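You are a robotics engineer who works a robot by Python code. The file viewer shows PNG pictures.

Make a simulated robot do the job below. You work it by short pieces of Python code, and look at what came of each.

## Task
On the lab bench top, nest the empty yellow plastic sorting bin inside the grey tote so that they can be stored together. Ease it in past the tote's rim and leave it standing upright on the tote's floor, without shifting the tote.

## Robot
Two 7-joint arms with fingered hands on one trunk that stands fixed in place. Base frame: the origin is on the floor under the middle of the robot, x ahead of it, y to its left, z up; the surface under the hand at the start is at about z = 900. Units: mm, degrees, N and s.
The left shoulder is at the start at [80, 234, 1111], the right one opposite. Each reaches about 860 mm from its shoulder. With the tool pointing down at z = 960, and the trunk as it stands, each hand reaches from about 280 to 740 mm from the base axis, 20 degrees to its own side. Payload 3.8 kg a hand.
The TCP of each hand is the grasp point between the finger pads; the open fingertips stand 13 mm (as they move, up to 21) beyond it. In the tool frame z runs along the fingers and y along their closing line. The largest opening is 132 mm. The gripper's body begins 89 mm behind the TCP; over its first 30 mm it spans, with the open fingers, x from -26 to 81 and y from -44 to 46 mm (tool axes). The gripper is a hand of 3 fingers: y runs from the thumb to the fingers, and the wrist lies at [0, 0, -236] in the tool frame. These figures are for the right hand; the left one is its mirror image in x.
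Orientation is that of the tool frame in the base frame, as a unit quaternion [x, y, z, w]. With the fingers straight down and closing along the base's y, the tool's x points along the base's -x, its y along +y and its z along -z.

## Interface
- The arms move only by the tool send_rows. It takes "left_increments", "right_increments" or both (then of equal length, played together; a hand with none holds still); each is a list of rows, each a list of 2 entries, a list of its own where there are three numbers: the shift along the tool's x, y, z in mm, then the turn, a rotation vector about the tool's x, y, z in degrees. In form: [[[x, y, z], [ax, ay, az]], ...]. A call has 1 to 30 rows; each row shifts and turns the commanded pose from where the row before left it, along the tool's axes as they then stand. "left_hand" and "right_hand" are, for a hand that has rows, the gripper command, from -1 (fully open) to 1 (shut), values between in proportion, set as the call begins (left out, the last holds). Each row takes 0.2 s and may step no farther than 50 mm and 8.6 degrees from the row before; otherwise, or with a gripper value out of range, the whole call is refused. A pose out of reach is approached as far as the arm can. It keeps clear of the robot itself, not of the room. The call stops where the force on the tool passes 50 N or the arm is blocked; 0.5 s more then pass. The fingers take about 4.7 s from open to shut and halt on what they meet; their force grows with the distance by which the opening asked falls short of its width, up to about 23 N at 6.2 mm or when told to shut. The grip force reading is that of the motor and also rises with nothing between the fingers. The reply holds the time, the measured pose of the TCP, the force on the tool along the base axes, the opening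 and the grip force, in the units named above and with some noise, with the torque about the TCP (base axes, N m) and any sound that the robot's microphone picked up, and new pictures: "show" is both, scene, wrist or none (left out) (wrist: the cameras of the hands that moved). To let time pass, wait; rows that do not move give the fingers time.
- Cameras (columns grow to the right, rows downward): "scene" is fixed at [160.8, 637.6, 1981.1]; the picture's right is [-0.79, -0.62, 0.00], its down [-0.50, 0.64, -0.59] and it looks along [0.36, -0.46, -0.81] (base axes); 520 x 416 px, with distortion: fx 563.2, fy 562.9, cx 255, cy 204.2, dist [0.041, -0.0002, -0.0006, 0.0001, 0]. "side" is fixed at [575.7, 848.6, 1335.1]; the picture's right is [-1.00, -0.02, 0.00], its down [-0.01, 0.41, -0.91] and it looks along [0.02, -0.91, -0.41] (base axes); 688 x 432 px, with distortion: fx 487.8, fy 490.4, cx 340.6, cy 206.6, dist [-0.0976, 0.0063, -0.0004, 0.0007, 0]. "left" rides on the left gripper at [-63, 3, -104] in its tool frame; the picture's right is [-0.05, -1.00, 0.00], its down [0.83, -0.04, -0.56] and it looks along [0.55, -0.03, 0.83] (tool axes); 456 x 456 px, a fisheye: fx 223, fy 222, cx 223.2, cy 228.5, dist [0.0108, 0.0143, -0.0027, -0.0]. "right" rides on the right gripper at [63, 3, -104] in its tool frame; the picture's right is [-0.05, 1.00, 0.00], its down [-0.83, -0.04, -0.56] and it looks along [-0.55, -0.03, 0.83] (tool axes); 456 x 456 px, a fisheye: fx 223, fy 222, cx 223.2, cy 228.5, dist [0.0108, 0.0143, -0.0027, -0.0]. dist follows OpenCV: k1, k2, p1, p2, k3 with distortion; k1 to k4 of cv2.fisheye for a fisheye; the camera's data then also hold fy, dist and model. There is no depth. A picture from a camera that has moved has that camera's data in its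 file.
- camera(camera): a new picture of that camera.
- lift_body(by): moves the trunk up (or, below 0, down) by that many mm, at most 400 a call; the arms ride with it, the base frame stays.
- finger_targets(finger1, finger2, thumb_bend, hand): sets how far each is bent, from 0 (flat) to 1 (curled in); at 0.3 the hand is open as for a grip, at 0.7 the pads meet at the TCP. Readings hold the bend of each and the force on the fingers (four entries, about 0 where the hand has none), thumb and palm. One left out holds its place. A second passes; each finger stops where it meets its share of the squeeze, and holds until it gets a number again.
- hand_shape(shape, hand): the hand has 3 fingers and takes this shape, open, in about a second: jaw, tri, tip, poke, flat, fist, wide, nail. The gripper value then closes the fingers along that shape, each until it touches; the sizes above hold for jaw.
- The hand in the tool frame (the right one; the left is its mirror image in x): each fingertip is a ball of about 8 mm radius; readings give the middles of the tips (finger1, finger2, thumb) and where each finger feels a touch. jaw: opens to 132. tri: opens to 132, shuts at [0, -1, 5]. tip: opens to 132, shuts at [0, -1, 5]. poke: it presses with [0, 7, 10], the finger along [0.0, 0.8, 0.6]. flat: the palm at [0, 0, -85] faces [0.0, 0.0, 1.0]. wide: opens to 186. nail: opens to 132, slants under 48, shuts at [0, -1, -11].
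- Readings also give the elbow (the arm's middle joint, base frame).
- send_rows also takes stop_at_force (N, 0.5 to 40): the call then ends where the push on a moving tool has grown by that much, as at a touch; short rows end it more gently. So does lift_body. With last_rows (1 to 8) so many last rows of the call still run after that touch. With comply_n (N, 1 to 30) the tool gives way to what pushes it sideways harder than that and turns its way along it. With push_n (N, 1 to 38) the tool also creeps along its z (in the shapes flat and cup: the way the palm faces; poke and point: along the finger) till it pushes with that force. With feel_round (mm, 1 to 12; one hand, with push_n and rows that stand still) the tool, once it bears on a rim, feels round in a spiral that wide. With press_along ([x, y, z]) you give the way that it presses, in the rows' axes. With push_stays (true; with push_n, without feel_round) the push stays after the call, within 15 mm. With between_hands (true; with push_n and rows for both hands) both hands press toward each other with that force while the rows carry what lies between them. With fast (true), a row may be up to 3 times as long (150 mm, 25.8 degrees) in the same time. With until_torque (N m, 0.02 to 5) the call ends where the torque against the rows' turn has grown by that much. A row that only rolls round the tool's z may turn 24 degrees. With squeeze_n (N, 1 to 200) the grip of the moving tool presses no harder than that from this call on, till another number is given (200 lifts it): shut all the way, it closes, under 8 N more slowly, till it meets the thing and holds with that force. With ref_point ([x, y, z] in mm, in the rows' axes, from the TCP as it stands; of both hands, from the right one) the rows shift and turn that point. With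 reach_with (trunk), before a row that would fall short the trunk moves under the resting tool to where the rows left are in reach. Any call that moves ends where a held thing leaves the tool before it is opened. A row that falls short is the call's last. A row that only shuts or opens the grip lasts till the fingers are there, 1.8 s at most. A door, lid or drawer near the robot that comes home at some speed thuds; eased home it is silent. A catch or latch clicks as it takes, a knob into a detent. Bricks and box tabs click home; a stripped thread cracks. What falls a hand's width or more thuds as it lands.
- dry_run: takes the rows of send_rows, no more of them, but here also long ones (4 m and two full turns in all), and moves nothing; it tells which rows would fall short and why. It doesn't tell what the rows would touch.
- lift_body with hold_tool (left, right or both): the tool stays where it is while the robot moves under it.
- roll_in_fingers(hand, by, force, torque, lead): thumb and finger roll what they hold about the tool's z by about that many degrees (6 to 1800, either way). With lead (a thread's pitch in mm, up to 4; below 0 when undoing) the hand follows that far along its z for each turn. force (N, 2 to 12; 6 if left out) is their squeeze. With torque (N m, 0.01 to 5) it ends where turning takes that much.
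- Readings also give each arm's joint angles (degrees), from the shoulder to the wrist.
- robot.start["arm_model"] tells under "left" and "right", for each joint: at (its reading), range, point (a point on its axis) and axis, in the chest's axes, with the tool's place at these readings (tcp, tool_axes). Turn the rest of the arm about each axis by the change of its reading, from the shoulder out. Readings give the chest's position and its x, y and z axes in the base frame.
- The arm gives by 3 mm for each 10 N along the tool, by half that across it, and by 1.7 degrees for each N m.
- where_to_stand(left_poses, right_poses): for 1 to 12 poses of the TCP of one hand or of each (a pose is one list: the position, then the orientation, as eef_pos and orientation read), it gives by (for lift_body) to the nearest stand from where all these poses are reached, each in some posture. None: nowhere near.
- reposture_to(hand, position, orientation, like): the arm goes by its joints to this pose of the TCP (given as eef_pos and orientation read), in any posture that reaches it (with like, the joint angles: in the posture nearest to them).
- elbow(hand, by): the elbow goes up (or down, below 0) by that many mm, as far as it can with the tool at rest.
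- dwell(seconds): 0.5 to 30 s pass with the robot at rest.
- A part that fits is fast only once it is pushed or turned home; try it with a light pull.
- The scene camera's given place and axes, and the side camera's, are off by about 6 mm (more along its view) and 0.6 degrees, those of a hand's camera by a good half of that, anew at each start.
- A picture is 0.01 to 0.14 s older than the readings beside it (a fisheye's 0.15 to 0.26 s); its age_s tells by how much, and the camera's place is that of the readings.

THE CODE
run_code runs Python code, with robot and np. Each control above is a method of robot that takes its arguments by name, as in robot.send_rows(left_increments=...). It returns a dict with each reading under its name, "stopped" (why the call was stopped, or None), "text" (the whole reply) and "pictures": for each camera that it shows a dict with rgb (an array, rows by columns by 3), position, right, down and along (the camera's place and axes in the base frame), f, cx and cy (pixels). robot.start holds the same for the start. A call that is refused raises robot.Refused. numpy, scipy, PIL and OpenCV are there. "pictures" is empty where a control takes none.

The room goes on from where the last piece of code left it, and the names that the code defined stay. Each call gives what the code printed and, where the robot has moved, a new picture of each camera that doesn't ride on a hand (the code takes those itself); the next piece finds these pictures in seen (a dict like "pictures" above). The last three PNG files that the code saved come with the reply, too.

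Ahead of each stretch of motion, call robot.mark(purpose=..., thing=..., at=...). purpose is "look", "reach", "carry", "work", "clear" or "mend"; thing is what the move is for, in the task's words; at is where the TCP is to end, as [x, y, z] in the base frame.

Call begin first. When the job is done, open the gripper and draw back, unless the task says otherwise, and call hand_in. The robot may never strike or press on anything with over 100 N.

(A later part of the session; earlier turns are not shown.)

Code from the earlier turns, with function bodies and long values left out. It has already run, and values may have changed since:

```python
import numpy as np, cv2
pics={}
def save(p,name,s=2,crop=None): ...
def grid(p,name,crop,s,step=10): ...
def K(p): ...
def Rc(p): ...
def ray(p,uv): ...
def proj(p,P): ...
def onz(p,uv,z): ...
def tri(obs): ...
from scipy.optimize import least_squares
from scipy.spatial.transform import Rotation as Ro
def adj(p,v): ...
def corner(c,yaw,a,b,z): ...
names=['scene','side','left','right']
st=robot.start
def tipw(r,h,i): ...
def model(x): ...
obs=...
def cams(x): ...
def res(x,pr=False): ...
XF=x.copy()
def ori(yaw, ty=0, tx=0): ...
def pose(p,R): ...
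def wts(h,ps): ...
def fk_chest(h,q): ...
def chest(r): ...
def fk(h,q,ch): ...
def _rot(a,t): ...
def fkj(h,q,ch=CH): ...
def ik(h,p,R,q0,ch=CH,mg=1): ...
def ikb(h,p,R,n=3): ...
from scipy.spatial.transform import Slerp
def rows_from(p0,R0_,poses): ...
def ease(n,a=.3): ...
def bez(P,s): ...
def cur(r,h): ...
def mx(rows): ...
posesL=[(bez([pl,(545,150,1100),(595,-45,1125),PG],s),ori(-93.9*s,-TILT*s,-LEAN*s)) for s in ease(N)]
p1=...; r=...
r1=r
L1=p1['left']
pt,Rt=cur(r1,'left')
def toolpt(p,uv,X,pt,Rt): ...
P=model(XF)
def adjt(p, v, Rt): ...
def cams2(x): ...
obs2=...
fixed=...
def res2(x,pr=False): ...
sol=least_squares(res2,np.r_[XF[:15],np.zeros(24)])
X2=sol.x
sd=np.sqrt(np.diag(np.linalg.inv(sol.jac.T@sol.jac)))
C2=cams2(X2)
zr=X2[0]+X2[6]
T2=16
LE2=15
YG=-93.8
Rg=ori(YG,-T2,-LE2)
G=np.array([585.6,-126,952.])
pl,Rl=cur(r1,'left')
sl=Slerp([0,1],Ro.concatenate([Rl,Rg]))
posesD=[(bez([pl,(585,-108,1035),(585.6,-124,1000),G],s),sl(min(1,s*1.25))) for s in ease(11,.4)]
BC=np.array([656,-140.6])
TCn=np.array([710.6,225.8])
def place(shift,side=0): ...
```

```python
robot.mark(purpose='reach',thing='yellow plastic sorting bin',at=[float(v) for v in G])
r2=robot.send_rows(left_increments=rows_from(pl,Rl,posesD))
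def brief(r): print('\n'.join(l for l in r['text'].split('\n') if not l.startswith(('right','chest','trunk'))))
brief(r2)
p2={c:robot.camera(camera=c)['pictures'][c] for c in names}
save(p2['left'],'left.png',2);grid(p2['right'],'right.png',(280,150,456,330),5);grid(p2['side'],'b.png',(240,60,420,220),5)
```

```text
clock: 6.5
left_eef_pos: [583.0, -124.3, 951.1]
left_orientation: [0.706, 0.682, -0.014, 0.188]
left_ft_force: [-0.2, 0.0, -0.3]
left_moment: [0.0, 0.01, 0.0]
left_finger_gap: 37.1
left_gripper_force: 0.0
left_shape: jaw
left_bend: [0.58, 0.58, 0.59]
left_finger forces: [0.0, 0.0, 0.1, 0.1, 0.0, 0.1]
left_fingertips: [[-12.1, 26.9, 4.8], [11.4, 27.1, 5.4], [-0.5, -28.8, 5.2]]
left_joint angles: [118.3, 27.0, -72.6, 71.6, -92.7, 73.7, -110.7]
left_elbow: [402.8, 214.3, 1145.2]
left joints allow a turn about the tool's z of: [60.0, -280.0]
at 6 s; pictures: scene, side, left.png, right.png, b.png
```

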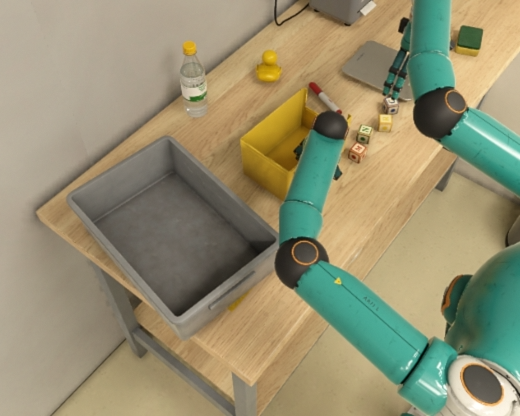

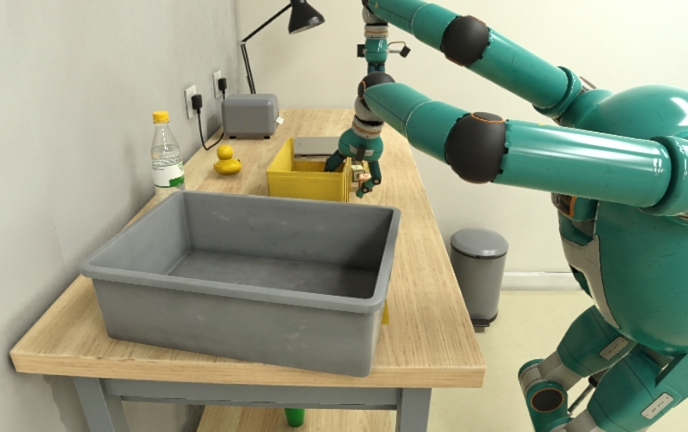

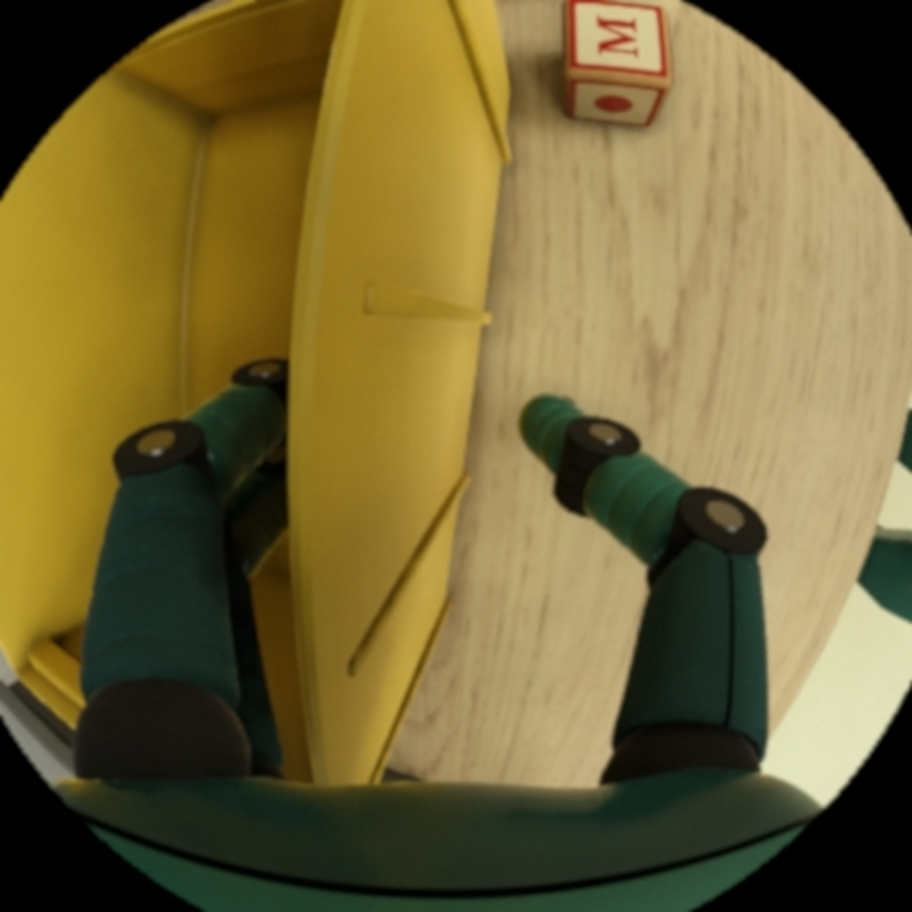

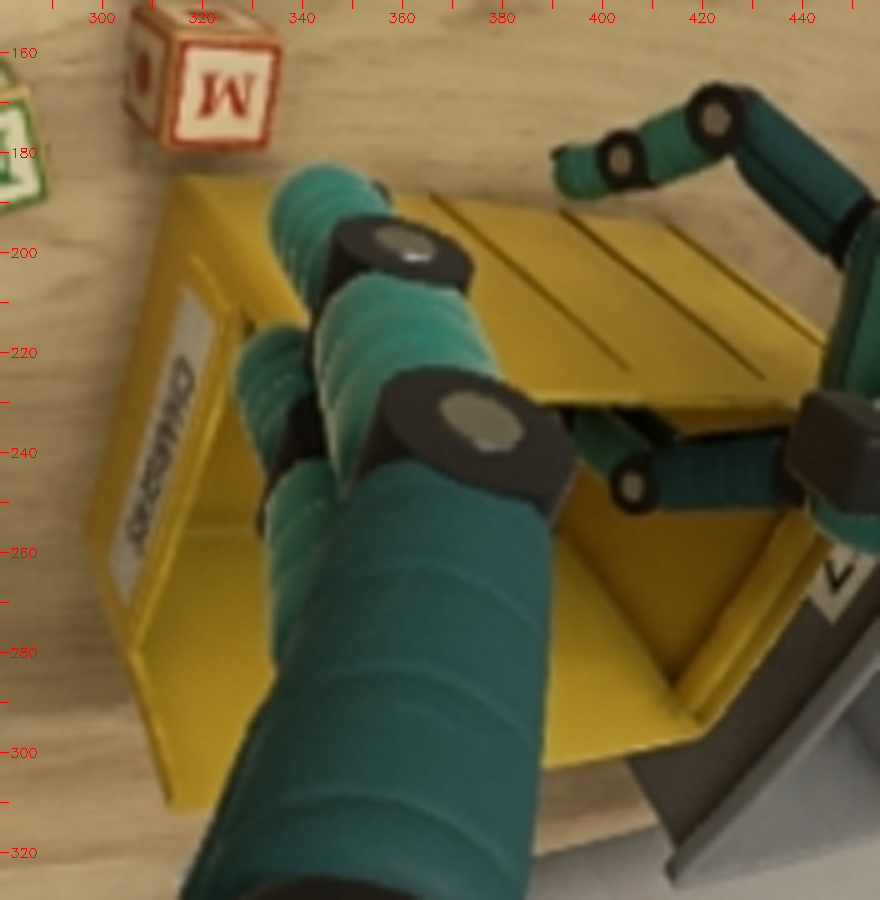

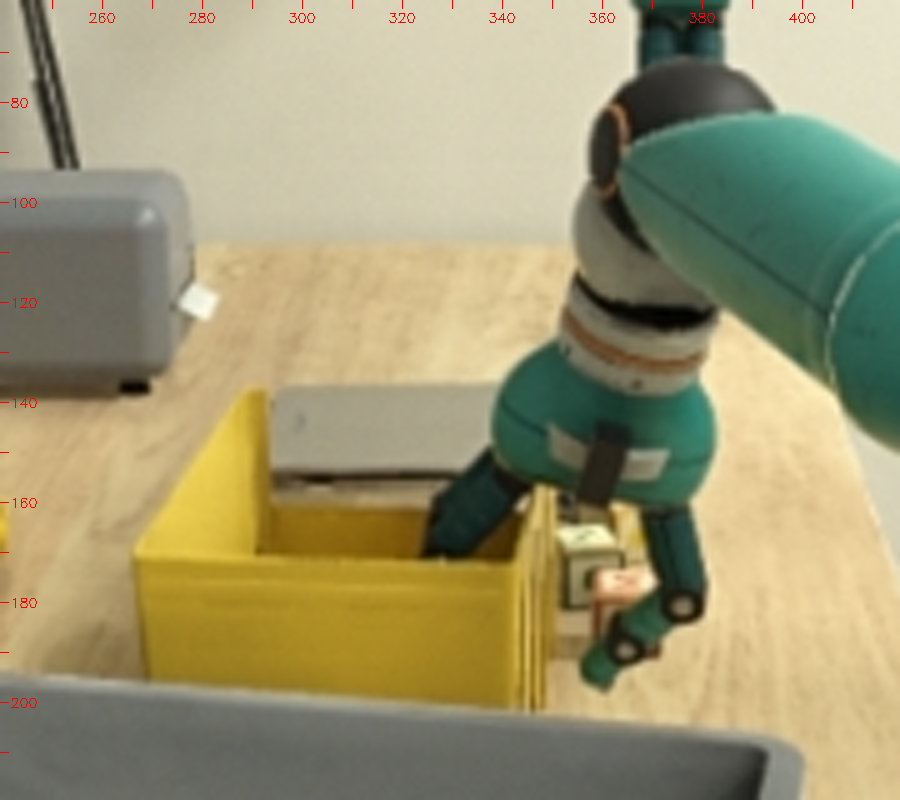

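```python
def apply_rows(p,R,rows):
    for d,w in rows: p=p+R.apply(d);R=R*Ro.from_rotvec(np.radians(w))
    return p,R
cp,cR=apply_rows(*posesL[-1],rows_from(pl,Rl,posesD));print(cp,np.degrees((cR*Rg.inv()).as_rotvec()))
Z=[[0,0,0],[0,0,0]]
r3=robot.send_rows(left_increments=[Z]*2,left_hand=1)
brief(r3)
p3={c:robot.camera(camera=c)['pictures'][c] for c in names}
save(p3['left'],'left.png',2);grid(p3['side'],'b.png',(240,60,420,220),5)
```

```text
[ 583.73254345 -124.6902384   951.36700618] [-0.07866648  0.1536504  -0.35521695]
clock: 9.0
left_eef_pos: [583.2, -124.4, 951.4]
left_orientation: [0.706, 0.683, -0.016, 0.188]
left_ft_force: [0.6, -0.2, -0.4]
left_mean force: [-0.07, 0.09, 0.25]
left_moment: [0.04, 0.12, -0.03]
left_finger_gap: 0.0
left_gripper_force: 22.9
left_shape: jaw
left_bend: [0.7, 0.7, 0.71]
left_finger forces: [10.8, 11.2, 0.1, 0.0, 22.1, 0.0]
left_fingertips: [[-12.4, 8.2, 5.4], [12.0, 8.7, 5.3], [0.8, -5.9, 2.5]]
left_touch: [[-11.9, 3.3, 4.5], [12.5, 3.7, 3.9], [0.0, -1.3, 5.0]]
left_joint angles: [118.3, 27.0, -72.5, 71.4, -92.6, 73.8, -110.9]
left_elbow: [398.1, 212.1, 1146.2]
left joints allow a turn about the tool's z of: [60.0, -280.0]
at 9 s; pictures: scene, side, left.png, b.png
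```

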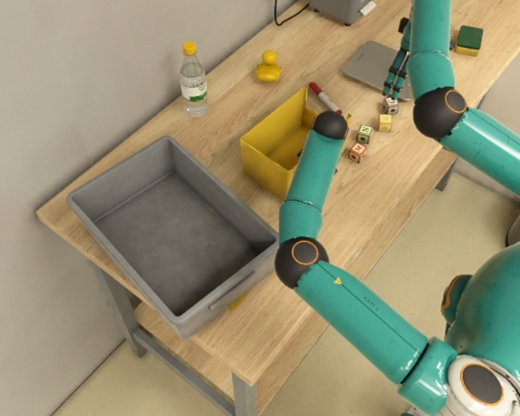

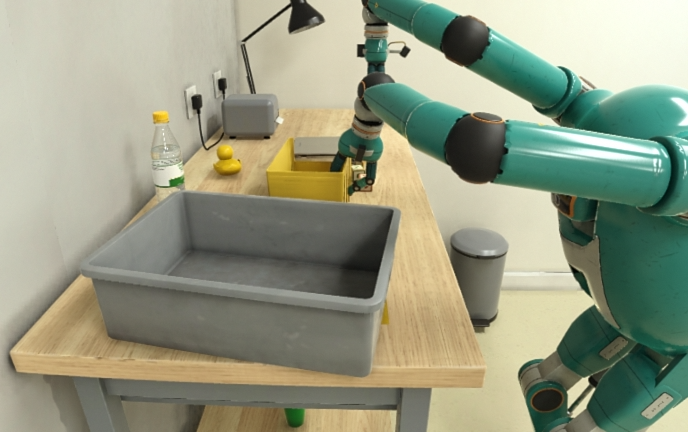

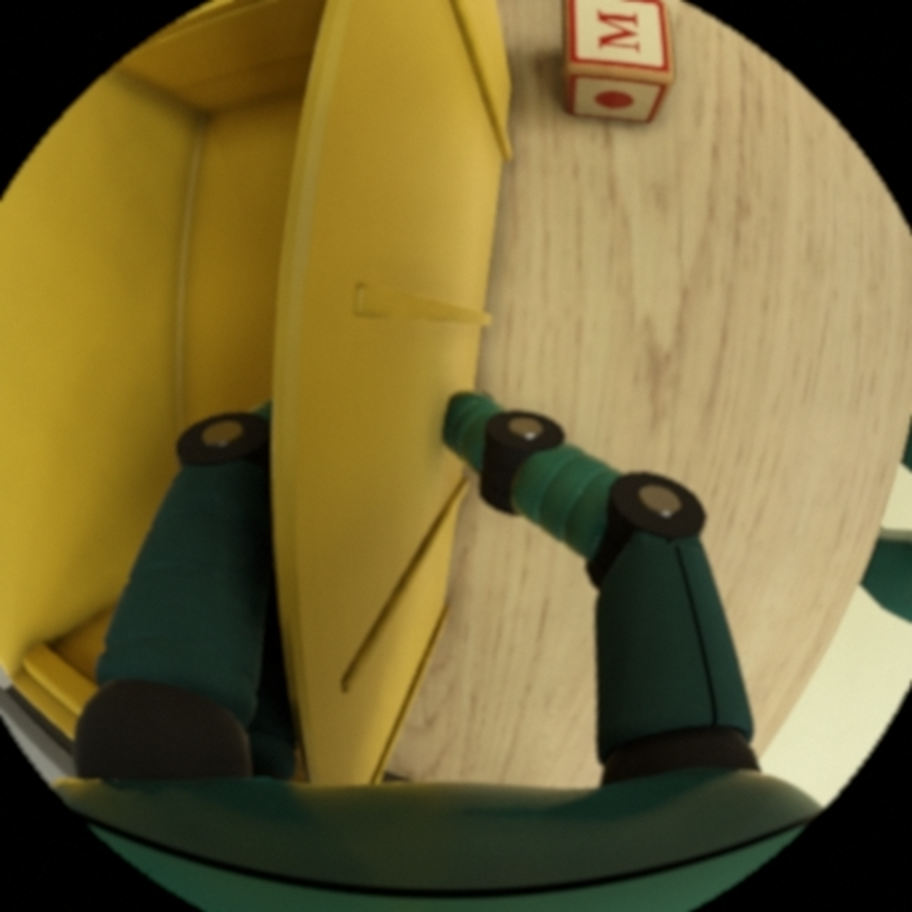

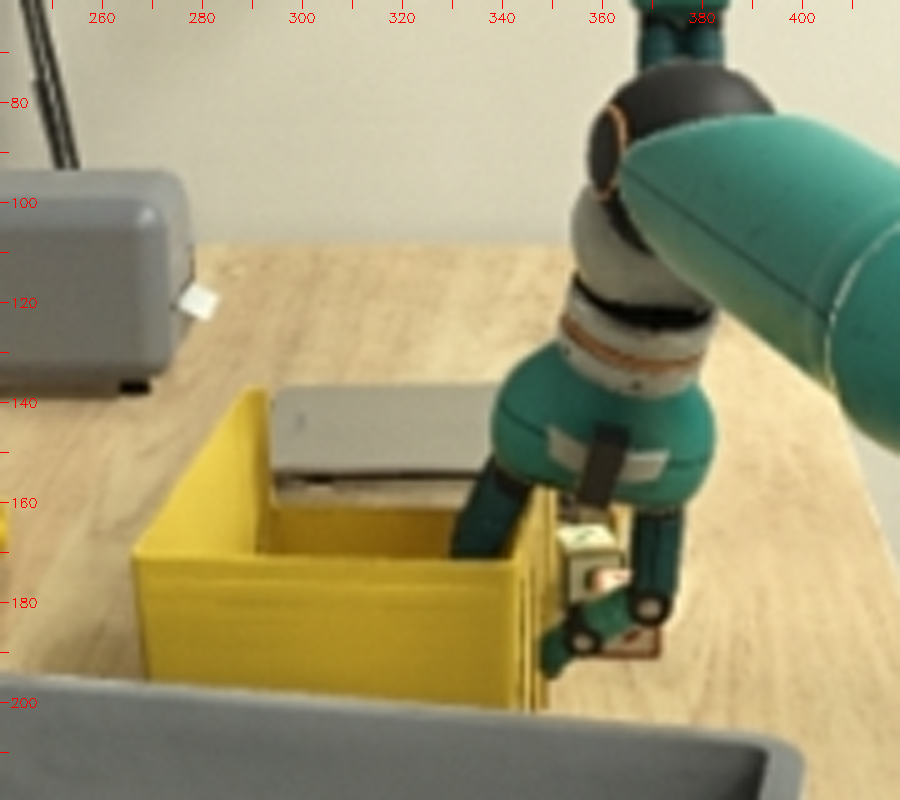

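```python
def go(poses,**k):
    global cp,cR
    rows=rows_from(cp,cR,poses);r=robot.send_rows(left_increments=rows,**k)
    cp,cR=(np.array(poses[-1][0],float),poses[-1][1]) if not r['stopped'] else cur(r,'left')
    return r
G0,RG0=cp.copy(),cR
UP=G0+[3,22,158]
robot.mark(purpose='carry',thing='yellow plastic sorting bin',at=[float(v) for v in place(-10)])
r4=go([(bez([G0,G0+[0,0,90],UP],s),RG0) for s in ease(12,.4)])
brief(r4)
p4={c:robot.camera(camera=c)['pictures'][c] for c in names}
save(p4['left'],'left.png',2);grid(p4['side'],'b.png',(240,40,420,220),5);grid(p4['scene'],'a.png',(215,45,375,205),6)
```

```text
clock: 12.6
left_eef_pos: [589.1, -102.9, 1109.0]
left_orientation: [0.707, 0.682, -0.014, 0.185]
left_ft_force: [-0.2, 0.2, -0.3]
left_moment: [0.01, 0.06, 0.01]
left_finger_gap: 0.0
left_gripper_force: 2.5
left_shape: jaw
left_bend: [0.71, 0.71, 0.71]
left_finger forces: [0.1, 0.1, 0.0, 0.0, 0.0, 0.0]
left_fingertips: [[-12.0, 6.4, 4.7], [12.0, 6.8, 4.8], [0.3, -4.2, 3.7]]
left_joint angles: [131.7, 28.3, -65.7, 59.0, -83.5, 88.0, -119.5]
left_elbow: [381.8, 199.4, 1229.1]
left joints allow a turn about the tool's z of: [50.0, -290.0]
heard: thud
at 13 s; pictures: scene, side, left.png, b.png, a.png
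```

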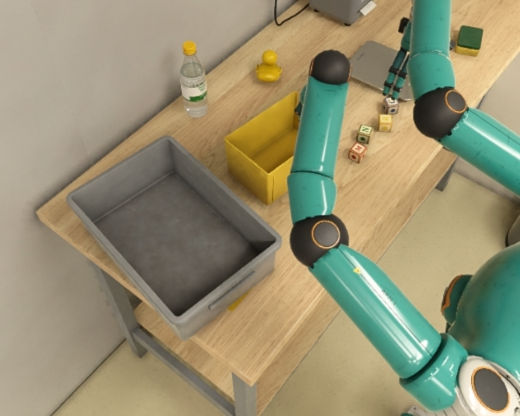

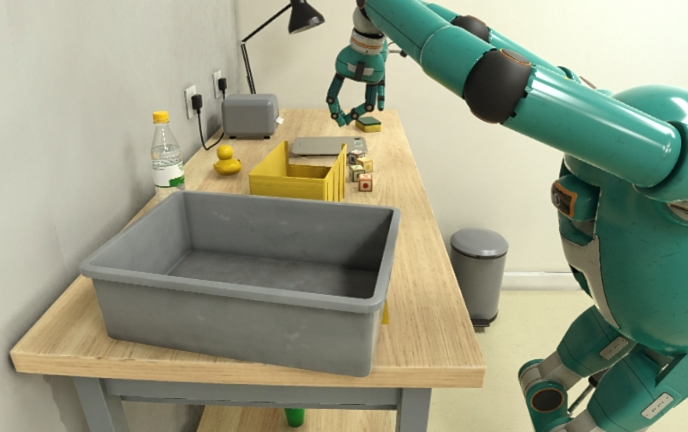

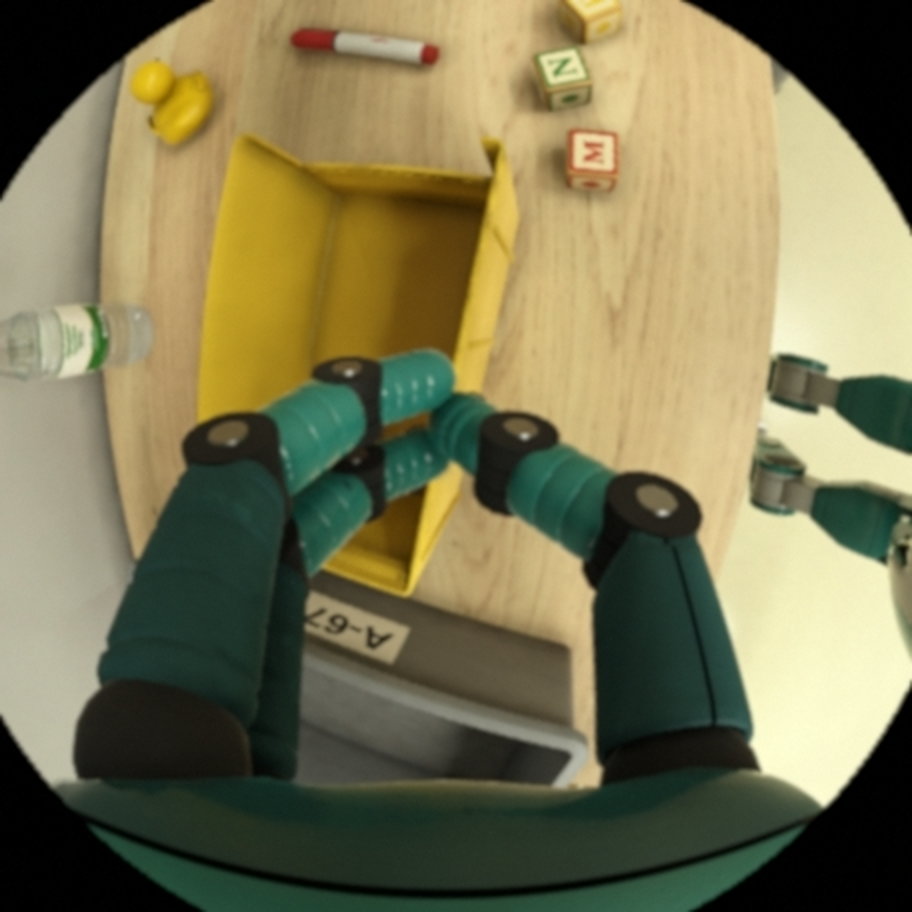

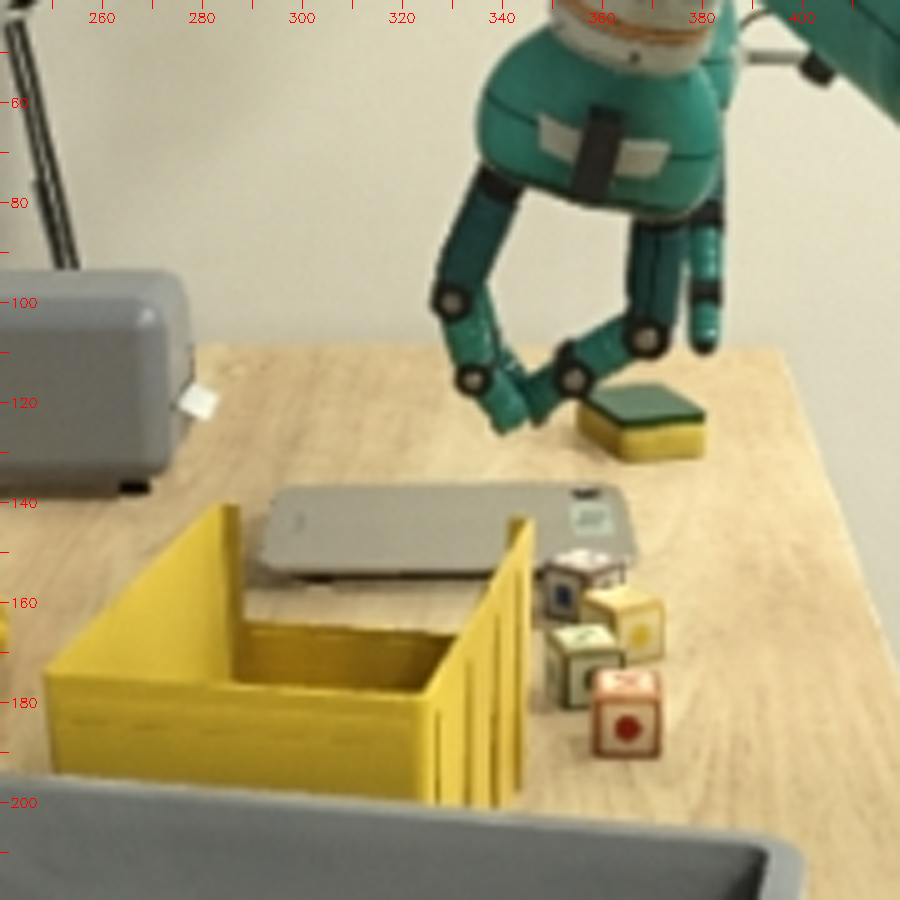

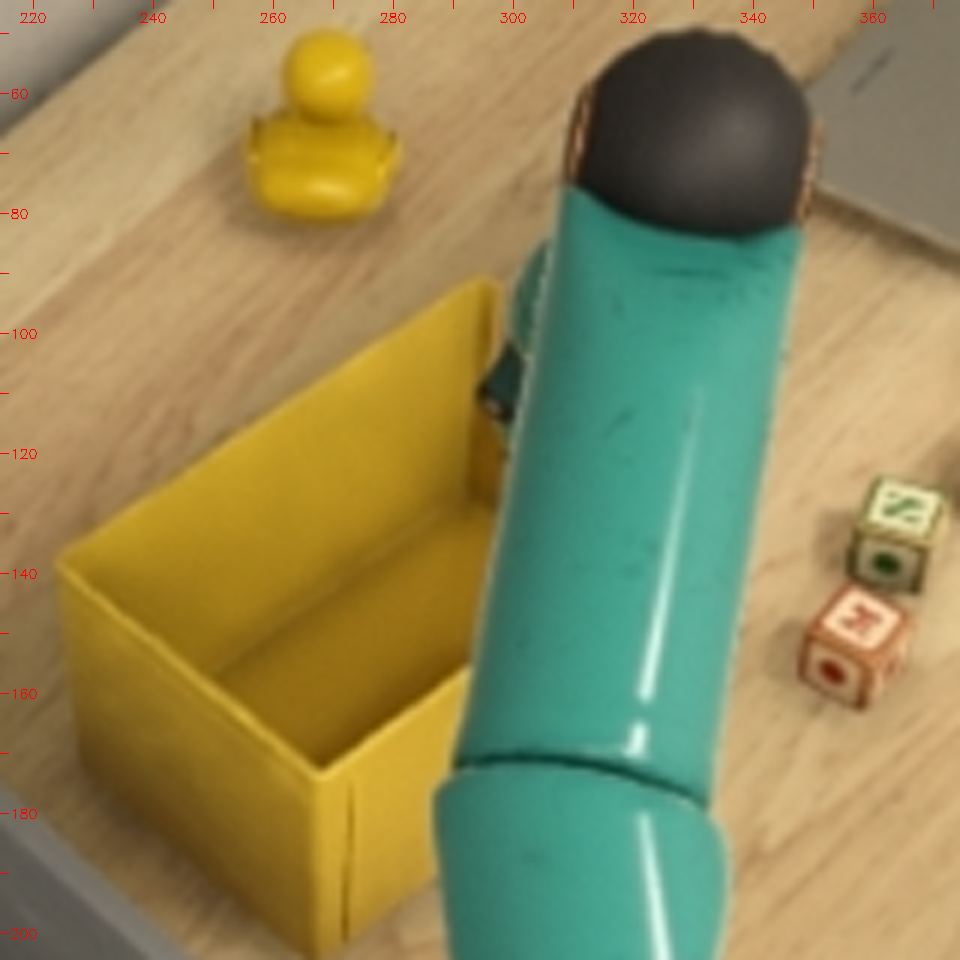

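```python
print(r4['stopped']);print(r4['text'])
def camset(p,r): return {'scene':adj(p['scene'],X2[15:21]),'side':adj(p['side'],X2[21:27]),'left':adjt(p['left'],X2[27:33],cur(r,'left')[1]),'right':adjt(p['right'],X2[33:39],cur(r,'right')[1])}
C4=camset(p4,r4)
o4=[('scene','A',(223.8,138)),('scene','B',(267.8,174)),('scene','C',(295.5,90)),('scene','Bb',(267.8,204.5)),('scene','Ab',(227.5,172)),
('side','A',(248.7,174)),('side','B',(325.5,178.6)),('side','C',(283,140.5)),('side','D',(346.6,143.3)),
('left','C',(118.5,67.5)),('left','D',(251.5,69.5)),('left','B',(205.5,298))]
def fitbin(C,o):
    def f(v):
        x=X2.copy();x[1:4]=v;P=model(x);return np.concatenate([proj(C[c],P[n])[0]-uv for c,n,uv in o])
    s=least_squares(f,X2[1:4]);print(s.x.round(1),s.fun.round(1));return s.x
B4=fitbin(C4,o4);fitbin(C4,o4[-3:]);fitbin(C4,o4[:-3])
x=X2.copy();x[1:4]=B4;print({k:v.round(1).tolist() for k,v in model(x).items() if k in'ABCD'})
df=np.abs(p4['scene']['rgb'].astype(int)-p1['scene']['rgb'].astype(int)).clip(0,85)*3
save({'rgb':df},'a.png',2);save(p4['right'],'right.png',2)
```

```text
None
clock: 12.6
left_eef_pos: [589.1, -102.9, 1109.0]
left_orientation: [0.707, 0.682, -0.014, 0.185]
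left_ft_force: [-0.2, 0.2, -0.3]
left_moment: [0.01, 0.06, 0.01]
left_finger_gap: 0.0
left_gripper_force: 2.5
left_shape: jaw
left_bend: [0.71, 0.71, 0.71]
left_finger forces: [0.1, 0.1, 0.0, 0.0, 0.0, 0.0]
left_fingertips: [[-12.0, 6.4, 4.7], [12.0, 6.8, 4.8], [0.3, -4.2, 3.7]]
left_joint angles: [131.7, 28.3, -65.7, 59.0, -83.5, 88.0, -119.5]
left_elbow: [381.8, 199.4, 1229.1]
right_eef_pos: [518.6, -380.1, 1091.4]
right_orientation: [0.0, 1.0, 0.0, -0.001]
right_ft_force: [-1.0, 0.3, 0.1]
right_moment: [0.04, 0.0, 0.02]
right_finger_gap: 132.0
right_gripper_force: 0.1
right_shape: jaw
right_bend: [0.3, 0.3, 0.3]
right_finger forces: [0.1, 0.1, 0.0, 0.1, 0.0, 0.0]
right_fingertips: [[11.6, 73.7, 4.7], [-10.9, 74.0, 5.5], [-0.7, -75.1, 4.0]]
right_joint angles: [142.8, 8.8, 102.4, 81.1, 67.2, 101.8, 28.6]
right_elbow: [357.4, -139.0, 1255.6]
left joints allow a turn about the tool's z of: [50.0, -290.0]
trunk travel left (down, up): [-400.0, 82.0]
chest position: [32.8, -0.4, 1100.6]
chest axes: [[0.9147, 0.0, -0.404], [0.0, 1.0, 0.0], [0.404, 0.0, 0.9147]]
heard: thud
[ 676.6 -109.8   -8.6] [-0.5  1.  -0.5  1.3 -1.   1.2 -1.2  1.5 -0.7 -0.1  0.2  0.5 -0.1  0.6
  0.5 -0.1 -0.4  0.2 -0.5 -0.9  0.7 -1.2 -0.3 -0.7]
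[ 676.6 -108.6   -8.5] [-0.7  0.1  0.6 -0.2 -0.2  0.1]
[ 677.1 -113.    -8.5] [ 0.3  0.2  0.3  0.3 -0.4  0.3 -0.4  0.6 -0.  -1.   0.3 -0.1 -0.2 -0.1
  0.4 -0.4 -0.6 -0.2]
{'A': [766.2, -6.0, 1025.2], 'B': [621.6, 15.8, 1025.2], 'C': [731.6, -235.4, 1025.2], 'D': [587.0, -213.6, 1025.2]}
at 13 s; pictures: a.png, right.png
```

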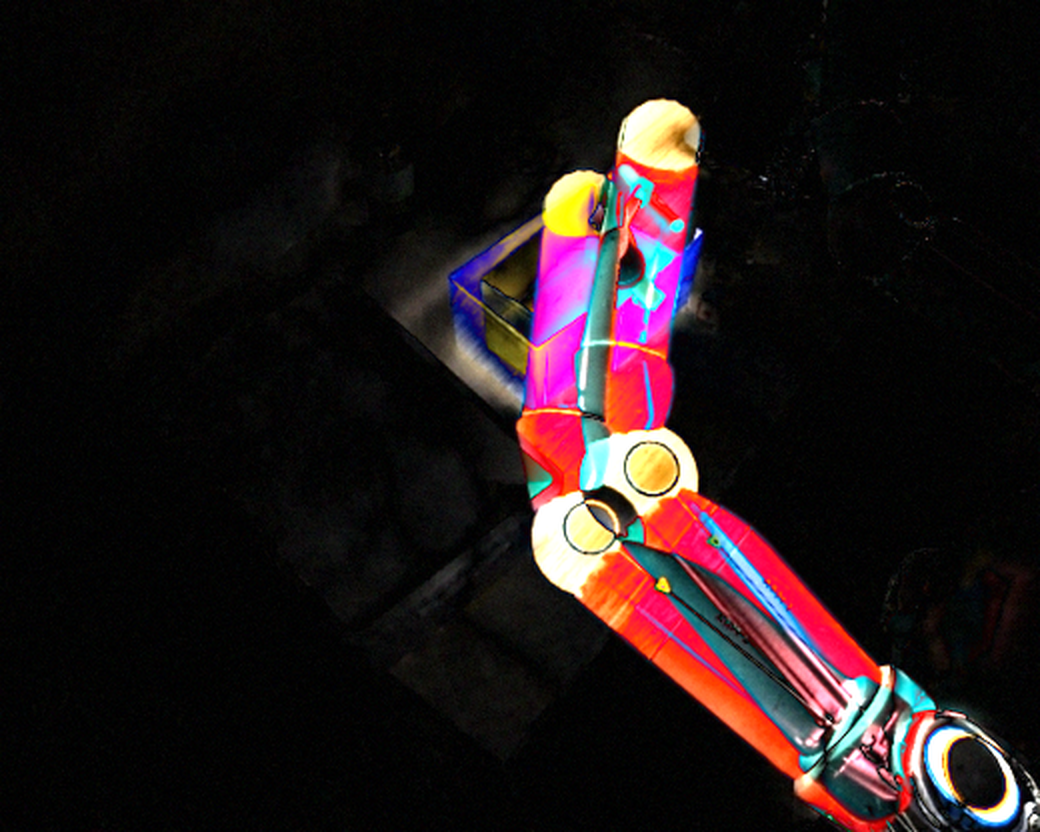

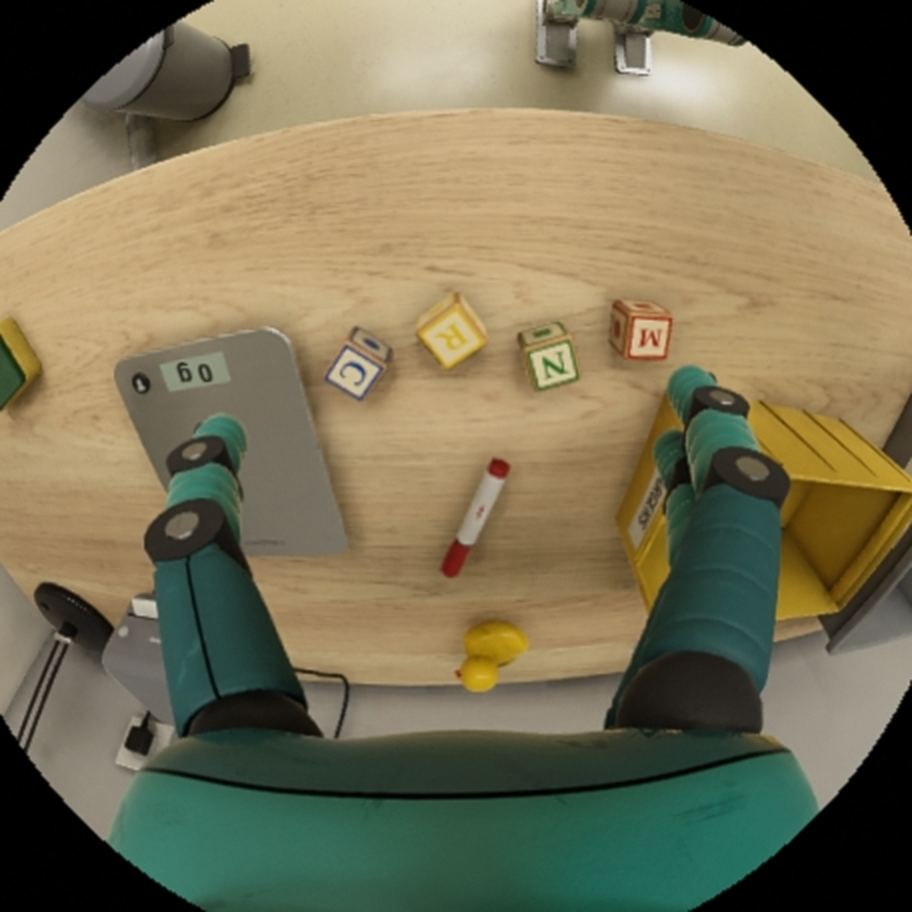

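```python
BC2=np.array([676.6,-109.5]);YB2=-8.55
dR=Ro.from_euler('z',YB2+3.8,degrees=True)
G2=np.r_[BC2,0]+dR.apply(np.array([584.2,-124.6,951.4])-np.r_[BC,0]);RG2=ori(-90+YB2,-T2,-LE2)
print(G2)
sl=Slerp([0,1],Ro.concatenate([cR,RG2]))
ps=[(bez([cp,G2+[-1,0,140],G2+[-1,0,125],G2+[0,0,70],G2],s),sl(min(1,s*1.8))) for s in ease(15,.35)]
for p,R in ps:print(p.round(1))
d=robot.dry_run(left_increments=rows_from(cp,cR,ps+[(G2+[0,5,155],RG2)]));print(d['text'])
if d['text'].startswith('every row is in reach'):
    robot.mark(purpose='mend',thing='yellow plastic sorting bin',at=[float(v) for v in G2])
    r5=go(ps,left_hand=0.42);brief(r5)
    p5={c:robot.camera(camera=c)['pictures'][c] for c in names}
    save(p5['left'],'left.png',2);grid(p5['side'],'b.png',(230,60,410,220),5)
```

```text
[606.37152824 -87.60932266 951.4       ]
[ 587.  -102.5 1109.1]
[ 588.4 -101.4 1107.7]
[ 591.5  -98.9 1104.3]
[ 595.5  -95.6 1098.7]
[ 599.3  -92.5 1090.6]
[ 602.1  -90.4 1080.4]
[ 603.9  -89.  1067.9]
[ 605.   -88.2 1052.6]
[ 605.7  -87.8 1034.3]
[ 606.1  -87.7 1013. ]
[606.3 -87.6 990.2]
[606.3 -87.6 970.5]
[606.4 -87.6 957.7]
[606.4 -87.6 952.2]
[606.4 -87.6 951.4]
every row is in reach
left fingertips at the last pose, as now bent (base frame): [[613.0, -96.0, 1107.0], [616.0, -73.0, 1100.0], [605.0, -83.0, 1103.0]]
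clock: 16.6
left_eef_pos: [606.3, -88.8, 950.5]
left_orientation: [0.731, 0.657, -0.02, 0.186]
left_ft_force: [1.2, -0.5, 0.9]
left_moment: [0.03, -0.03, 0.0]
left_finger_gap: 39.2
left_gripper_force: 0.0
left_shape: jaw
left_bend: [0.58, 0.59, 0.58]
left_finger forces: [0.1, 0.1, 0.0, 0.0, 0.0, 0.1]
left_fingertips: [[-11.7, 26.1, 5.6], [12.6, 26.7, 4.5], [-0.4, -27.9, 4.6]]
left_joint angles: [115.9, 30.7, -70.4, 69.9, -91.2, 74.6, -121.1]
left_elbow: [402.6, 238.3, 1138.2]
left joints allow a turn about the tool's z of: [50.0, -290.0]
at 17 s; pictures: scene, side, left.png, b.png
```

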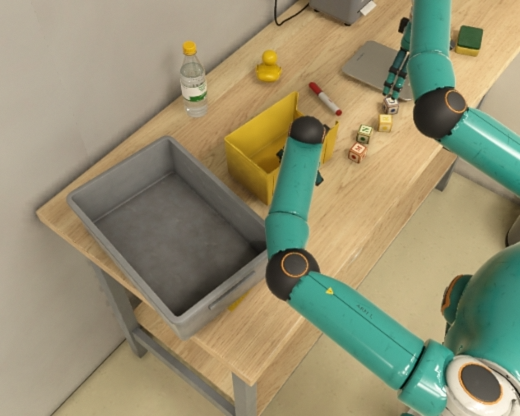

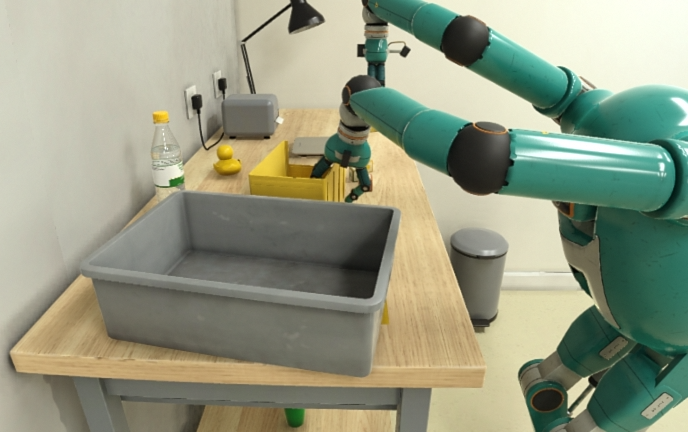

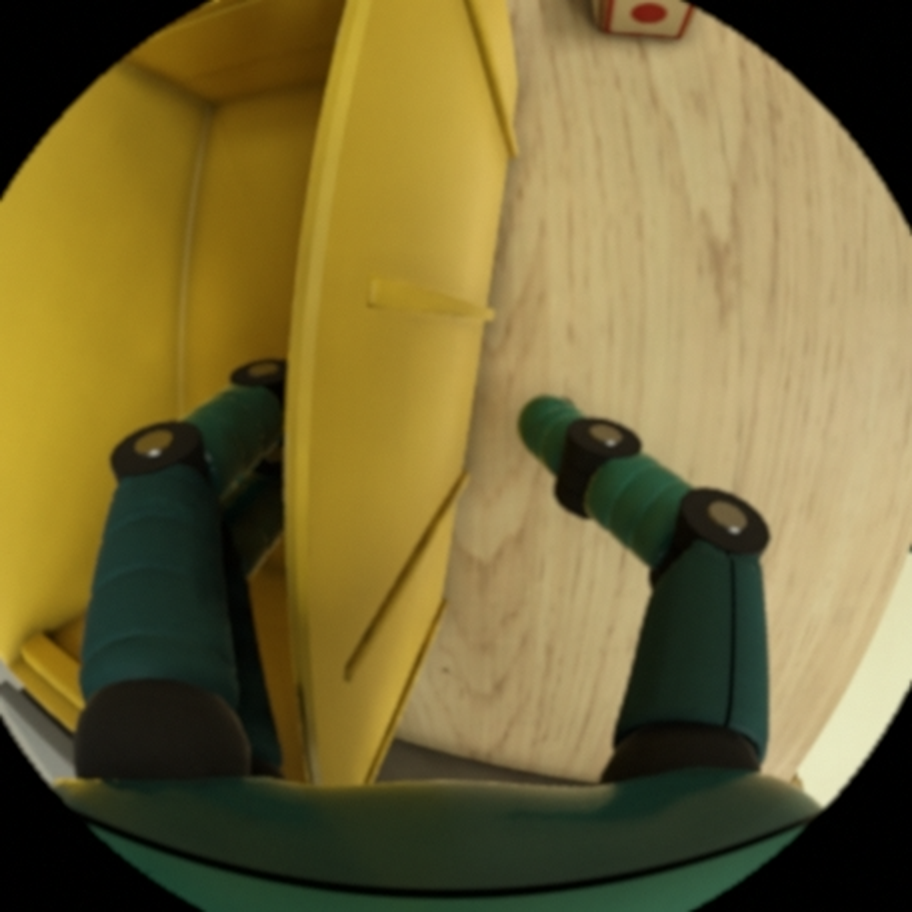

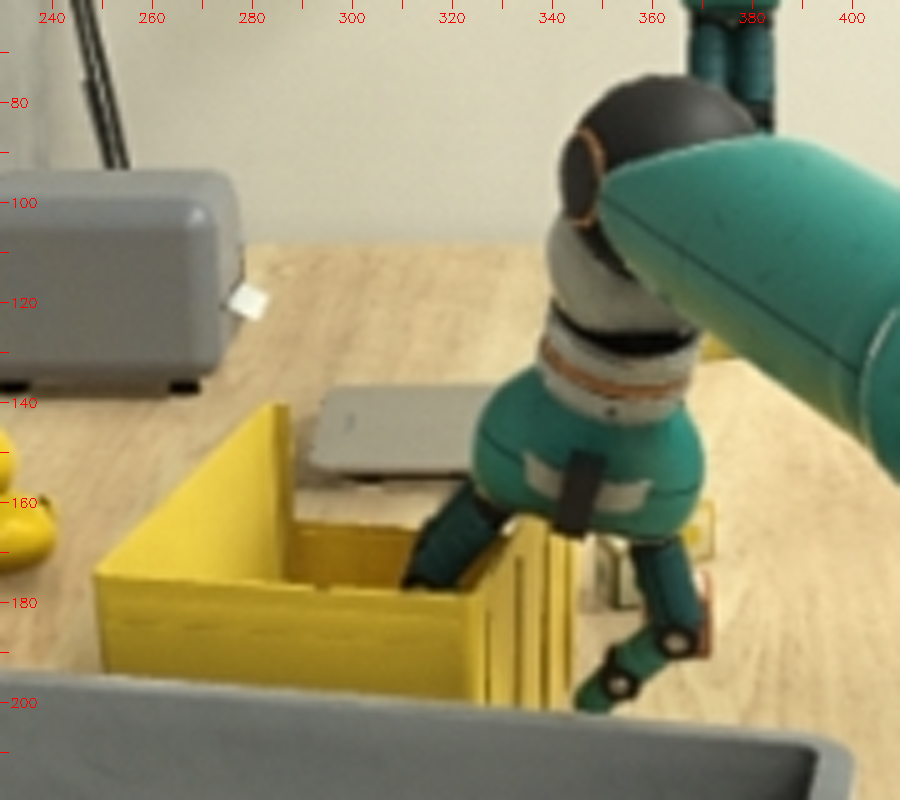

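```python
r6=robot.send_rows(left_increments=[Z]*2,left_hand=1);brief(r6)
p6=robot.camera(camera='left')['pictures']['left']
r7=go([(G2+[0,0,12*s],RG2) for s in ease(4,.4)]);brief(r7)
p7=robot.camera(camera='left')['pictures']['left']
r8=robot.dwell(seconds=2);brief(r8)
p8=robot.camera(camera='left')['pictures']['left']
save({'rgb':np.hstack([p6['rgb'],p7['rgb'],p8['rgb']])},'left.png',1.4)
```

```text
clock: 19.4
left_eef_pos: [606.6, -88.6, 950.0]
left_orientation: [0.73, 0.657, -0.02, 0.185]
left_ft_force: [0.0, -0.2, 0.5]
left_mean force: [0.3, -0.09, 0.16]
left_moment: [0.0, 0.06, 0.0]
left_finger_gap: 1.4
left_gripper_force: 22.5
left_shape: jaw
left_bend: [0.71, 0.71, 0.69]
left_finger forces: [9.6, 9.2, 0.0, 0.0, 19.0, 0.0]
left_fingertips: [[-11.7, 5.5, 5.2], [11.7, 7.0, 4.1], [-0.1, -8.4, 3.0]]
left_touch: [[-10.8, 1.6, 3.4], [12.1, 0.9, 3.5], [-0.2, -1.3, 4.5]]
left_joint angles: [115.8, 30.7, -70.5, 69.8, -91.1, 74.6, -121.2]
left_elbow: [400.5, 239.8, 1137.8]
left joints allow a turn about the tool's z of: [50.0, -290.0]
clock: 20.8
left_eef_pos: [607.3, -89.1, 964.5]
left_orientation: [0.732, 0.655, -0.022, 0.185]
left_ft_force: [0.6, 0.1, -2.8]
left_moment: [0.04, 0.29, 0.02]
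left_finger_gap: 1.3
left_gripper_force: 22.7
left_shape: jaw
left_bend: [0.7, 0.71, 0.69]
left_finger forces: [11.9, 9.9, 0.0, 0.0, 21.7, 0.0]
left_fingertips: [[-11.5, 7.0, 5.4], [12.1, 5.3, 4.2], [-0.1, -8.4, 3.0]]
left_touch: [[-11.8, 1.5, 4.2], [11.8, -0.6, 4.0], [0.3, -3.0, 4.1]]
left_joint angles: [116.9, 30.9, -69.8, 69.5, -90.2, 75.8, -121.9]
left_elbow: [402.1, 236.4, 1144.8]
left joints allow a turn about the tool's z of: [50.0, -290.0]
clock: 22.8
left_eef_pos: [607.1, -89.6, 962.9]
left_orientation: [0.732, 0.655, -0.02, 0.186]
left_ft_force: [0.4, -0.6, -3.4]
left_mean force: [-0.02, 0.15, -3.27]
left_moment: [0.01, 0.25, 0.0]
left_finger_gap: 1.3
left_gripper_force: 23.1
left_shape: jaw
left_bend: [0.7, 0.71, 0.69]
left_finger forces: [12.0, 10.0, 0.1, 0.0, 22.0, 0.1]
left_fingertips: [[-11.5, 7.0, 5.4], [12.1, 5.3, 4.2], [-0.1, -8.4, 3.0]]
left_touch: [[-11.4, 2.0, 3.9], [11.2, 0.0, 2.3], [0.6, -3.2, 3.6]]
left_joint angles: [117.0, 30.8, -69.9, 69.5, -90.4, 75.7, -121.6]
left_elbow: [399.8, 233.2, 1146.1]
at 23 s; pictures: scene, side, left.png
```

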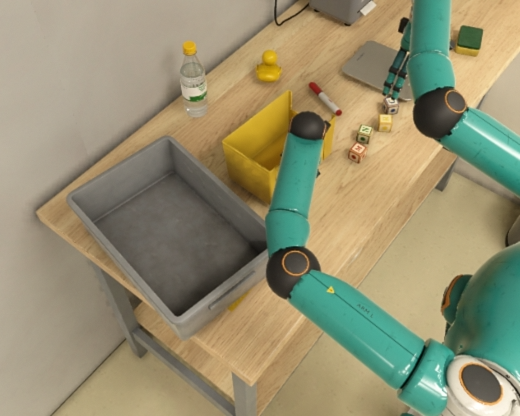

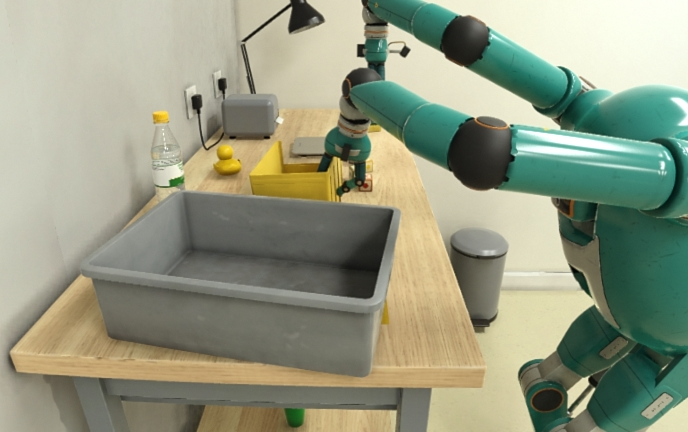

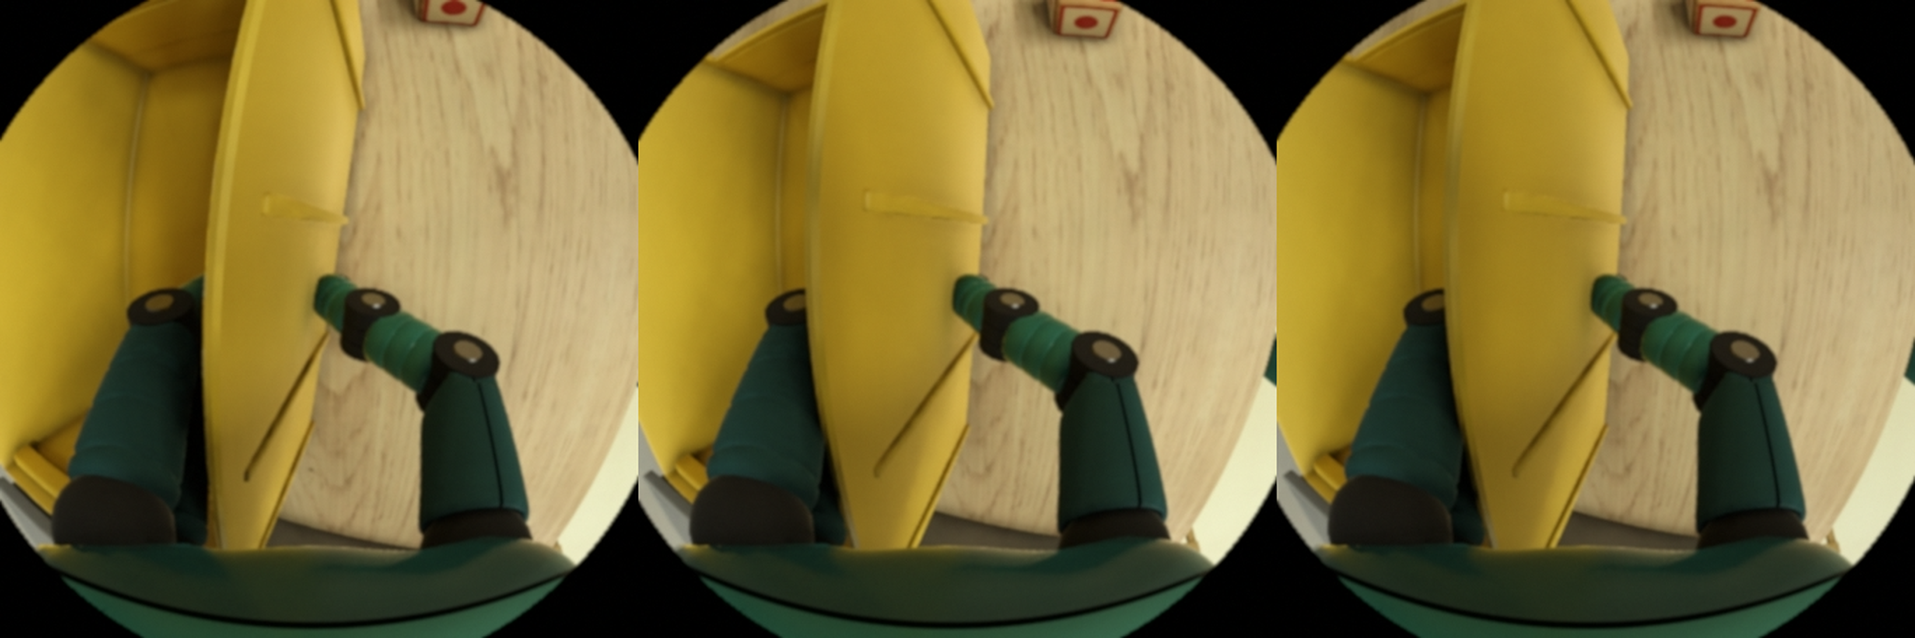

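```python
def gray(p): return cv2.GaussianBlur(cv2.cvtColor(np.asarray(p['rgb'],dtype=np.uint8),cv2.COLOR_RGB2GRAY),(0,0),.8)
TP=np.float32([[163,143],[246,156],[171,337],[252,73],[107,66],[234,305],[30,326]]).reshape(-1,1,2)
def creep(a,b):
    q,s,e=cv2.calcOpticalFlowPyrLK(gray(a),gray(b),TP,None,winSize=(19,19),maxLevel=2);return (q-TP).reshape(-1,2).round(1).tolist()
print(np.round(creep(p7,p8),1).tolist())
p8a={c:robot.camera(camera=c)['pictures'][c] for c in names}
grid(p8a['side'],'b.png',(230,110,380,220),6);grid(p8a['scene'],'a.png',(210,70,360,220),6);save(p8a['left'],'left.png',2)
```

```text
[[33.3, 2.0], [-0.3, -0.6], [-0.2, 1.6], [0.5, 0.8], [0.6, -0.2], [-0.1, -0.6], [-0.9, -0.2]]
at 23 s; pictures: b.png, a.png, left.png
```

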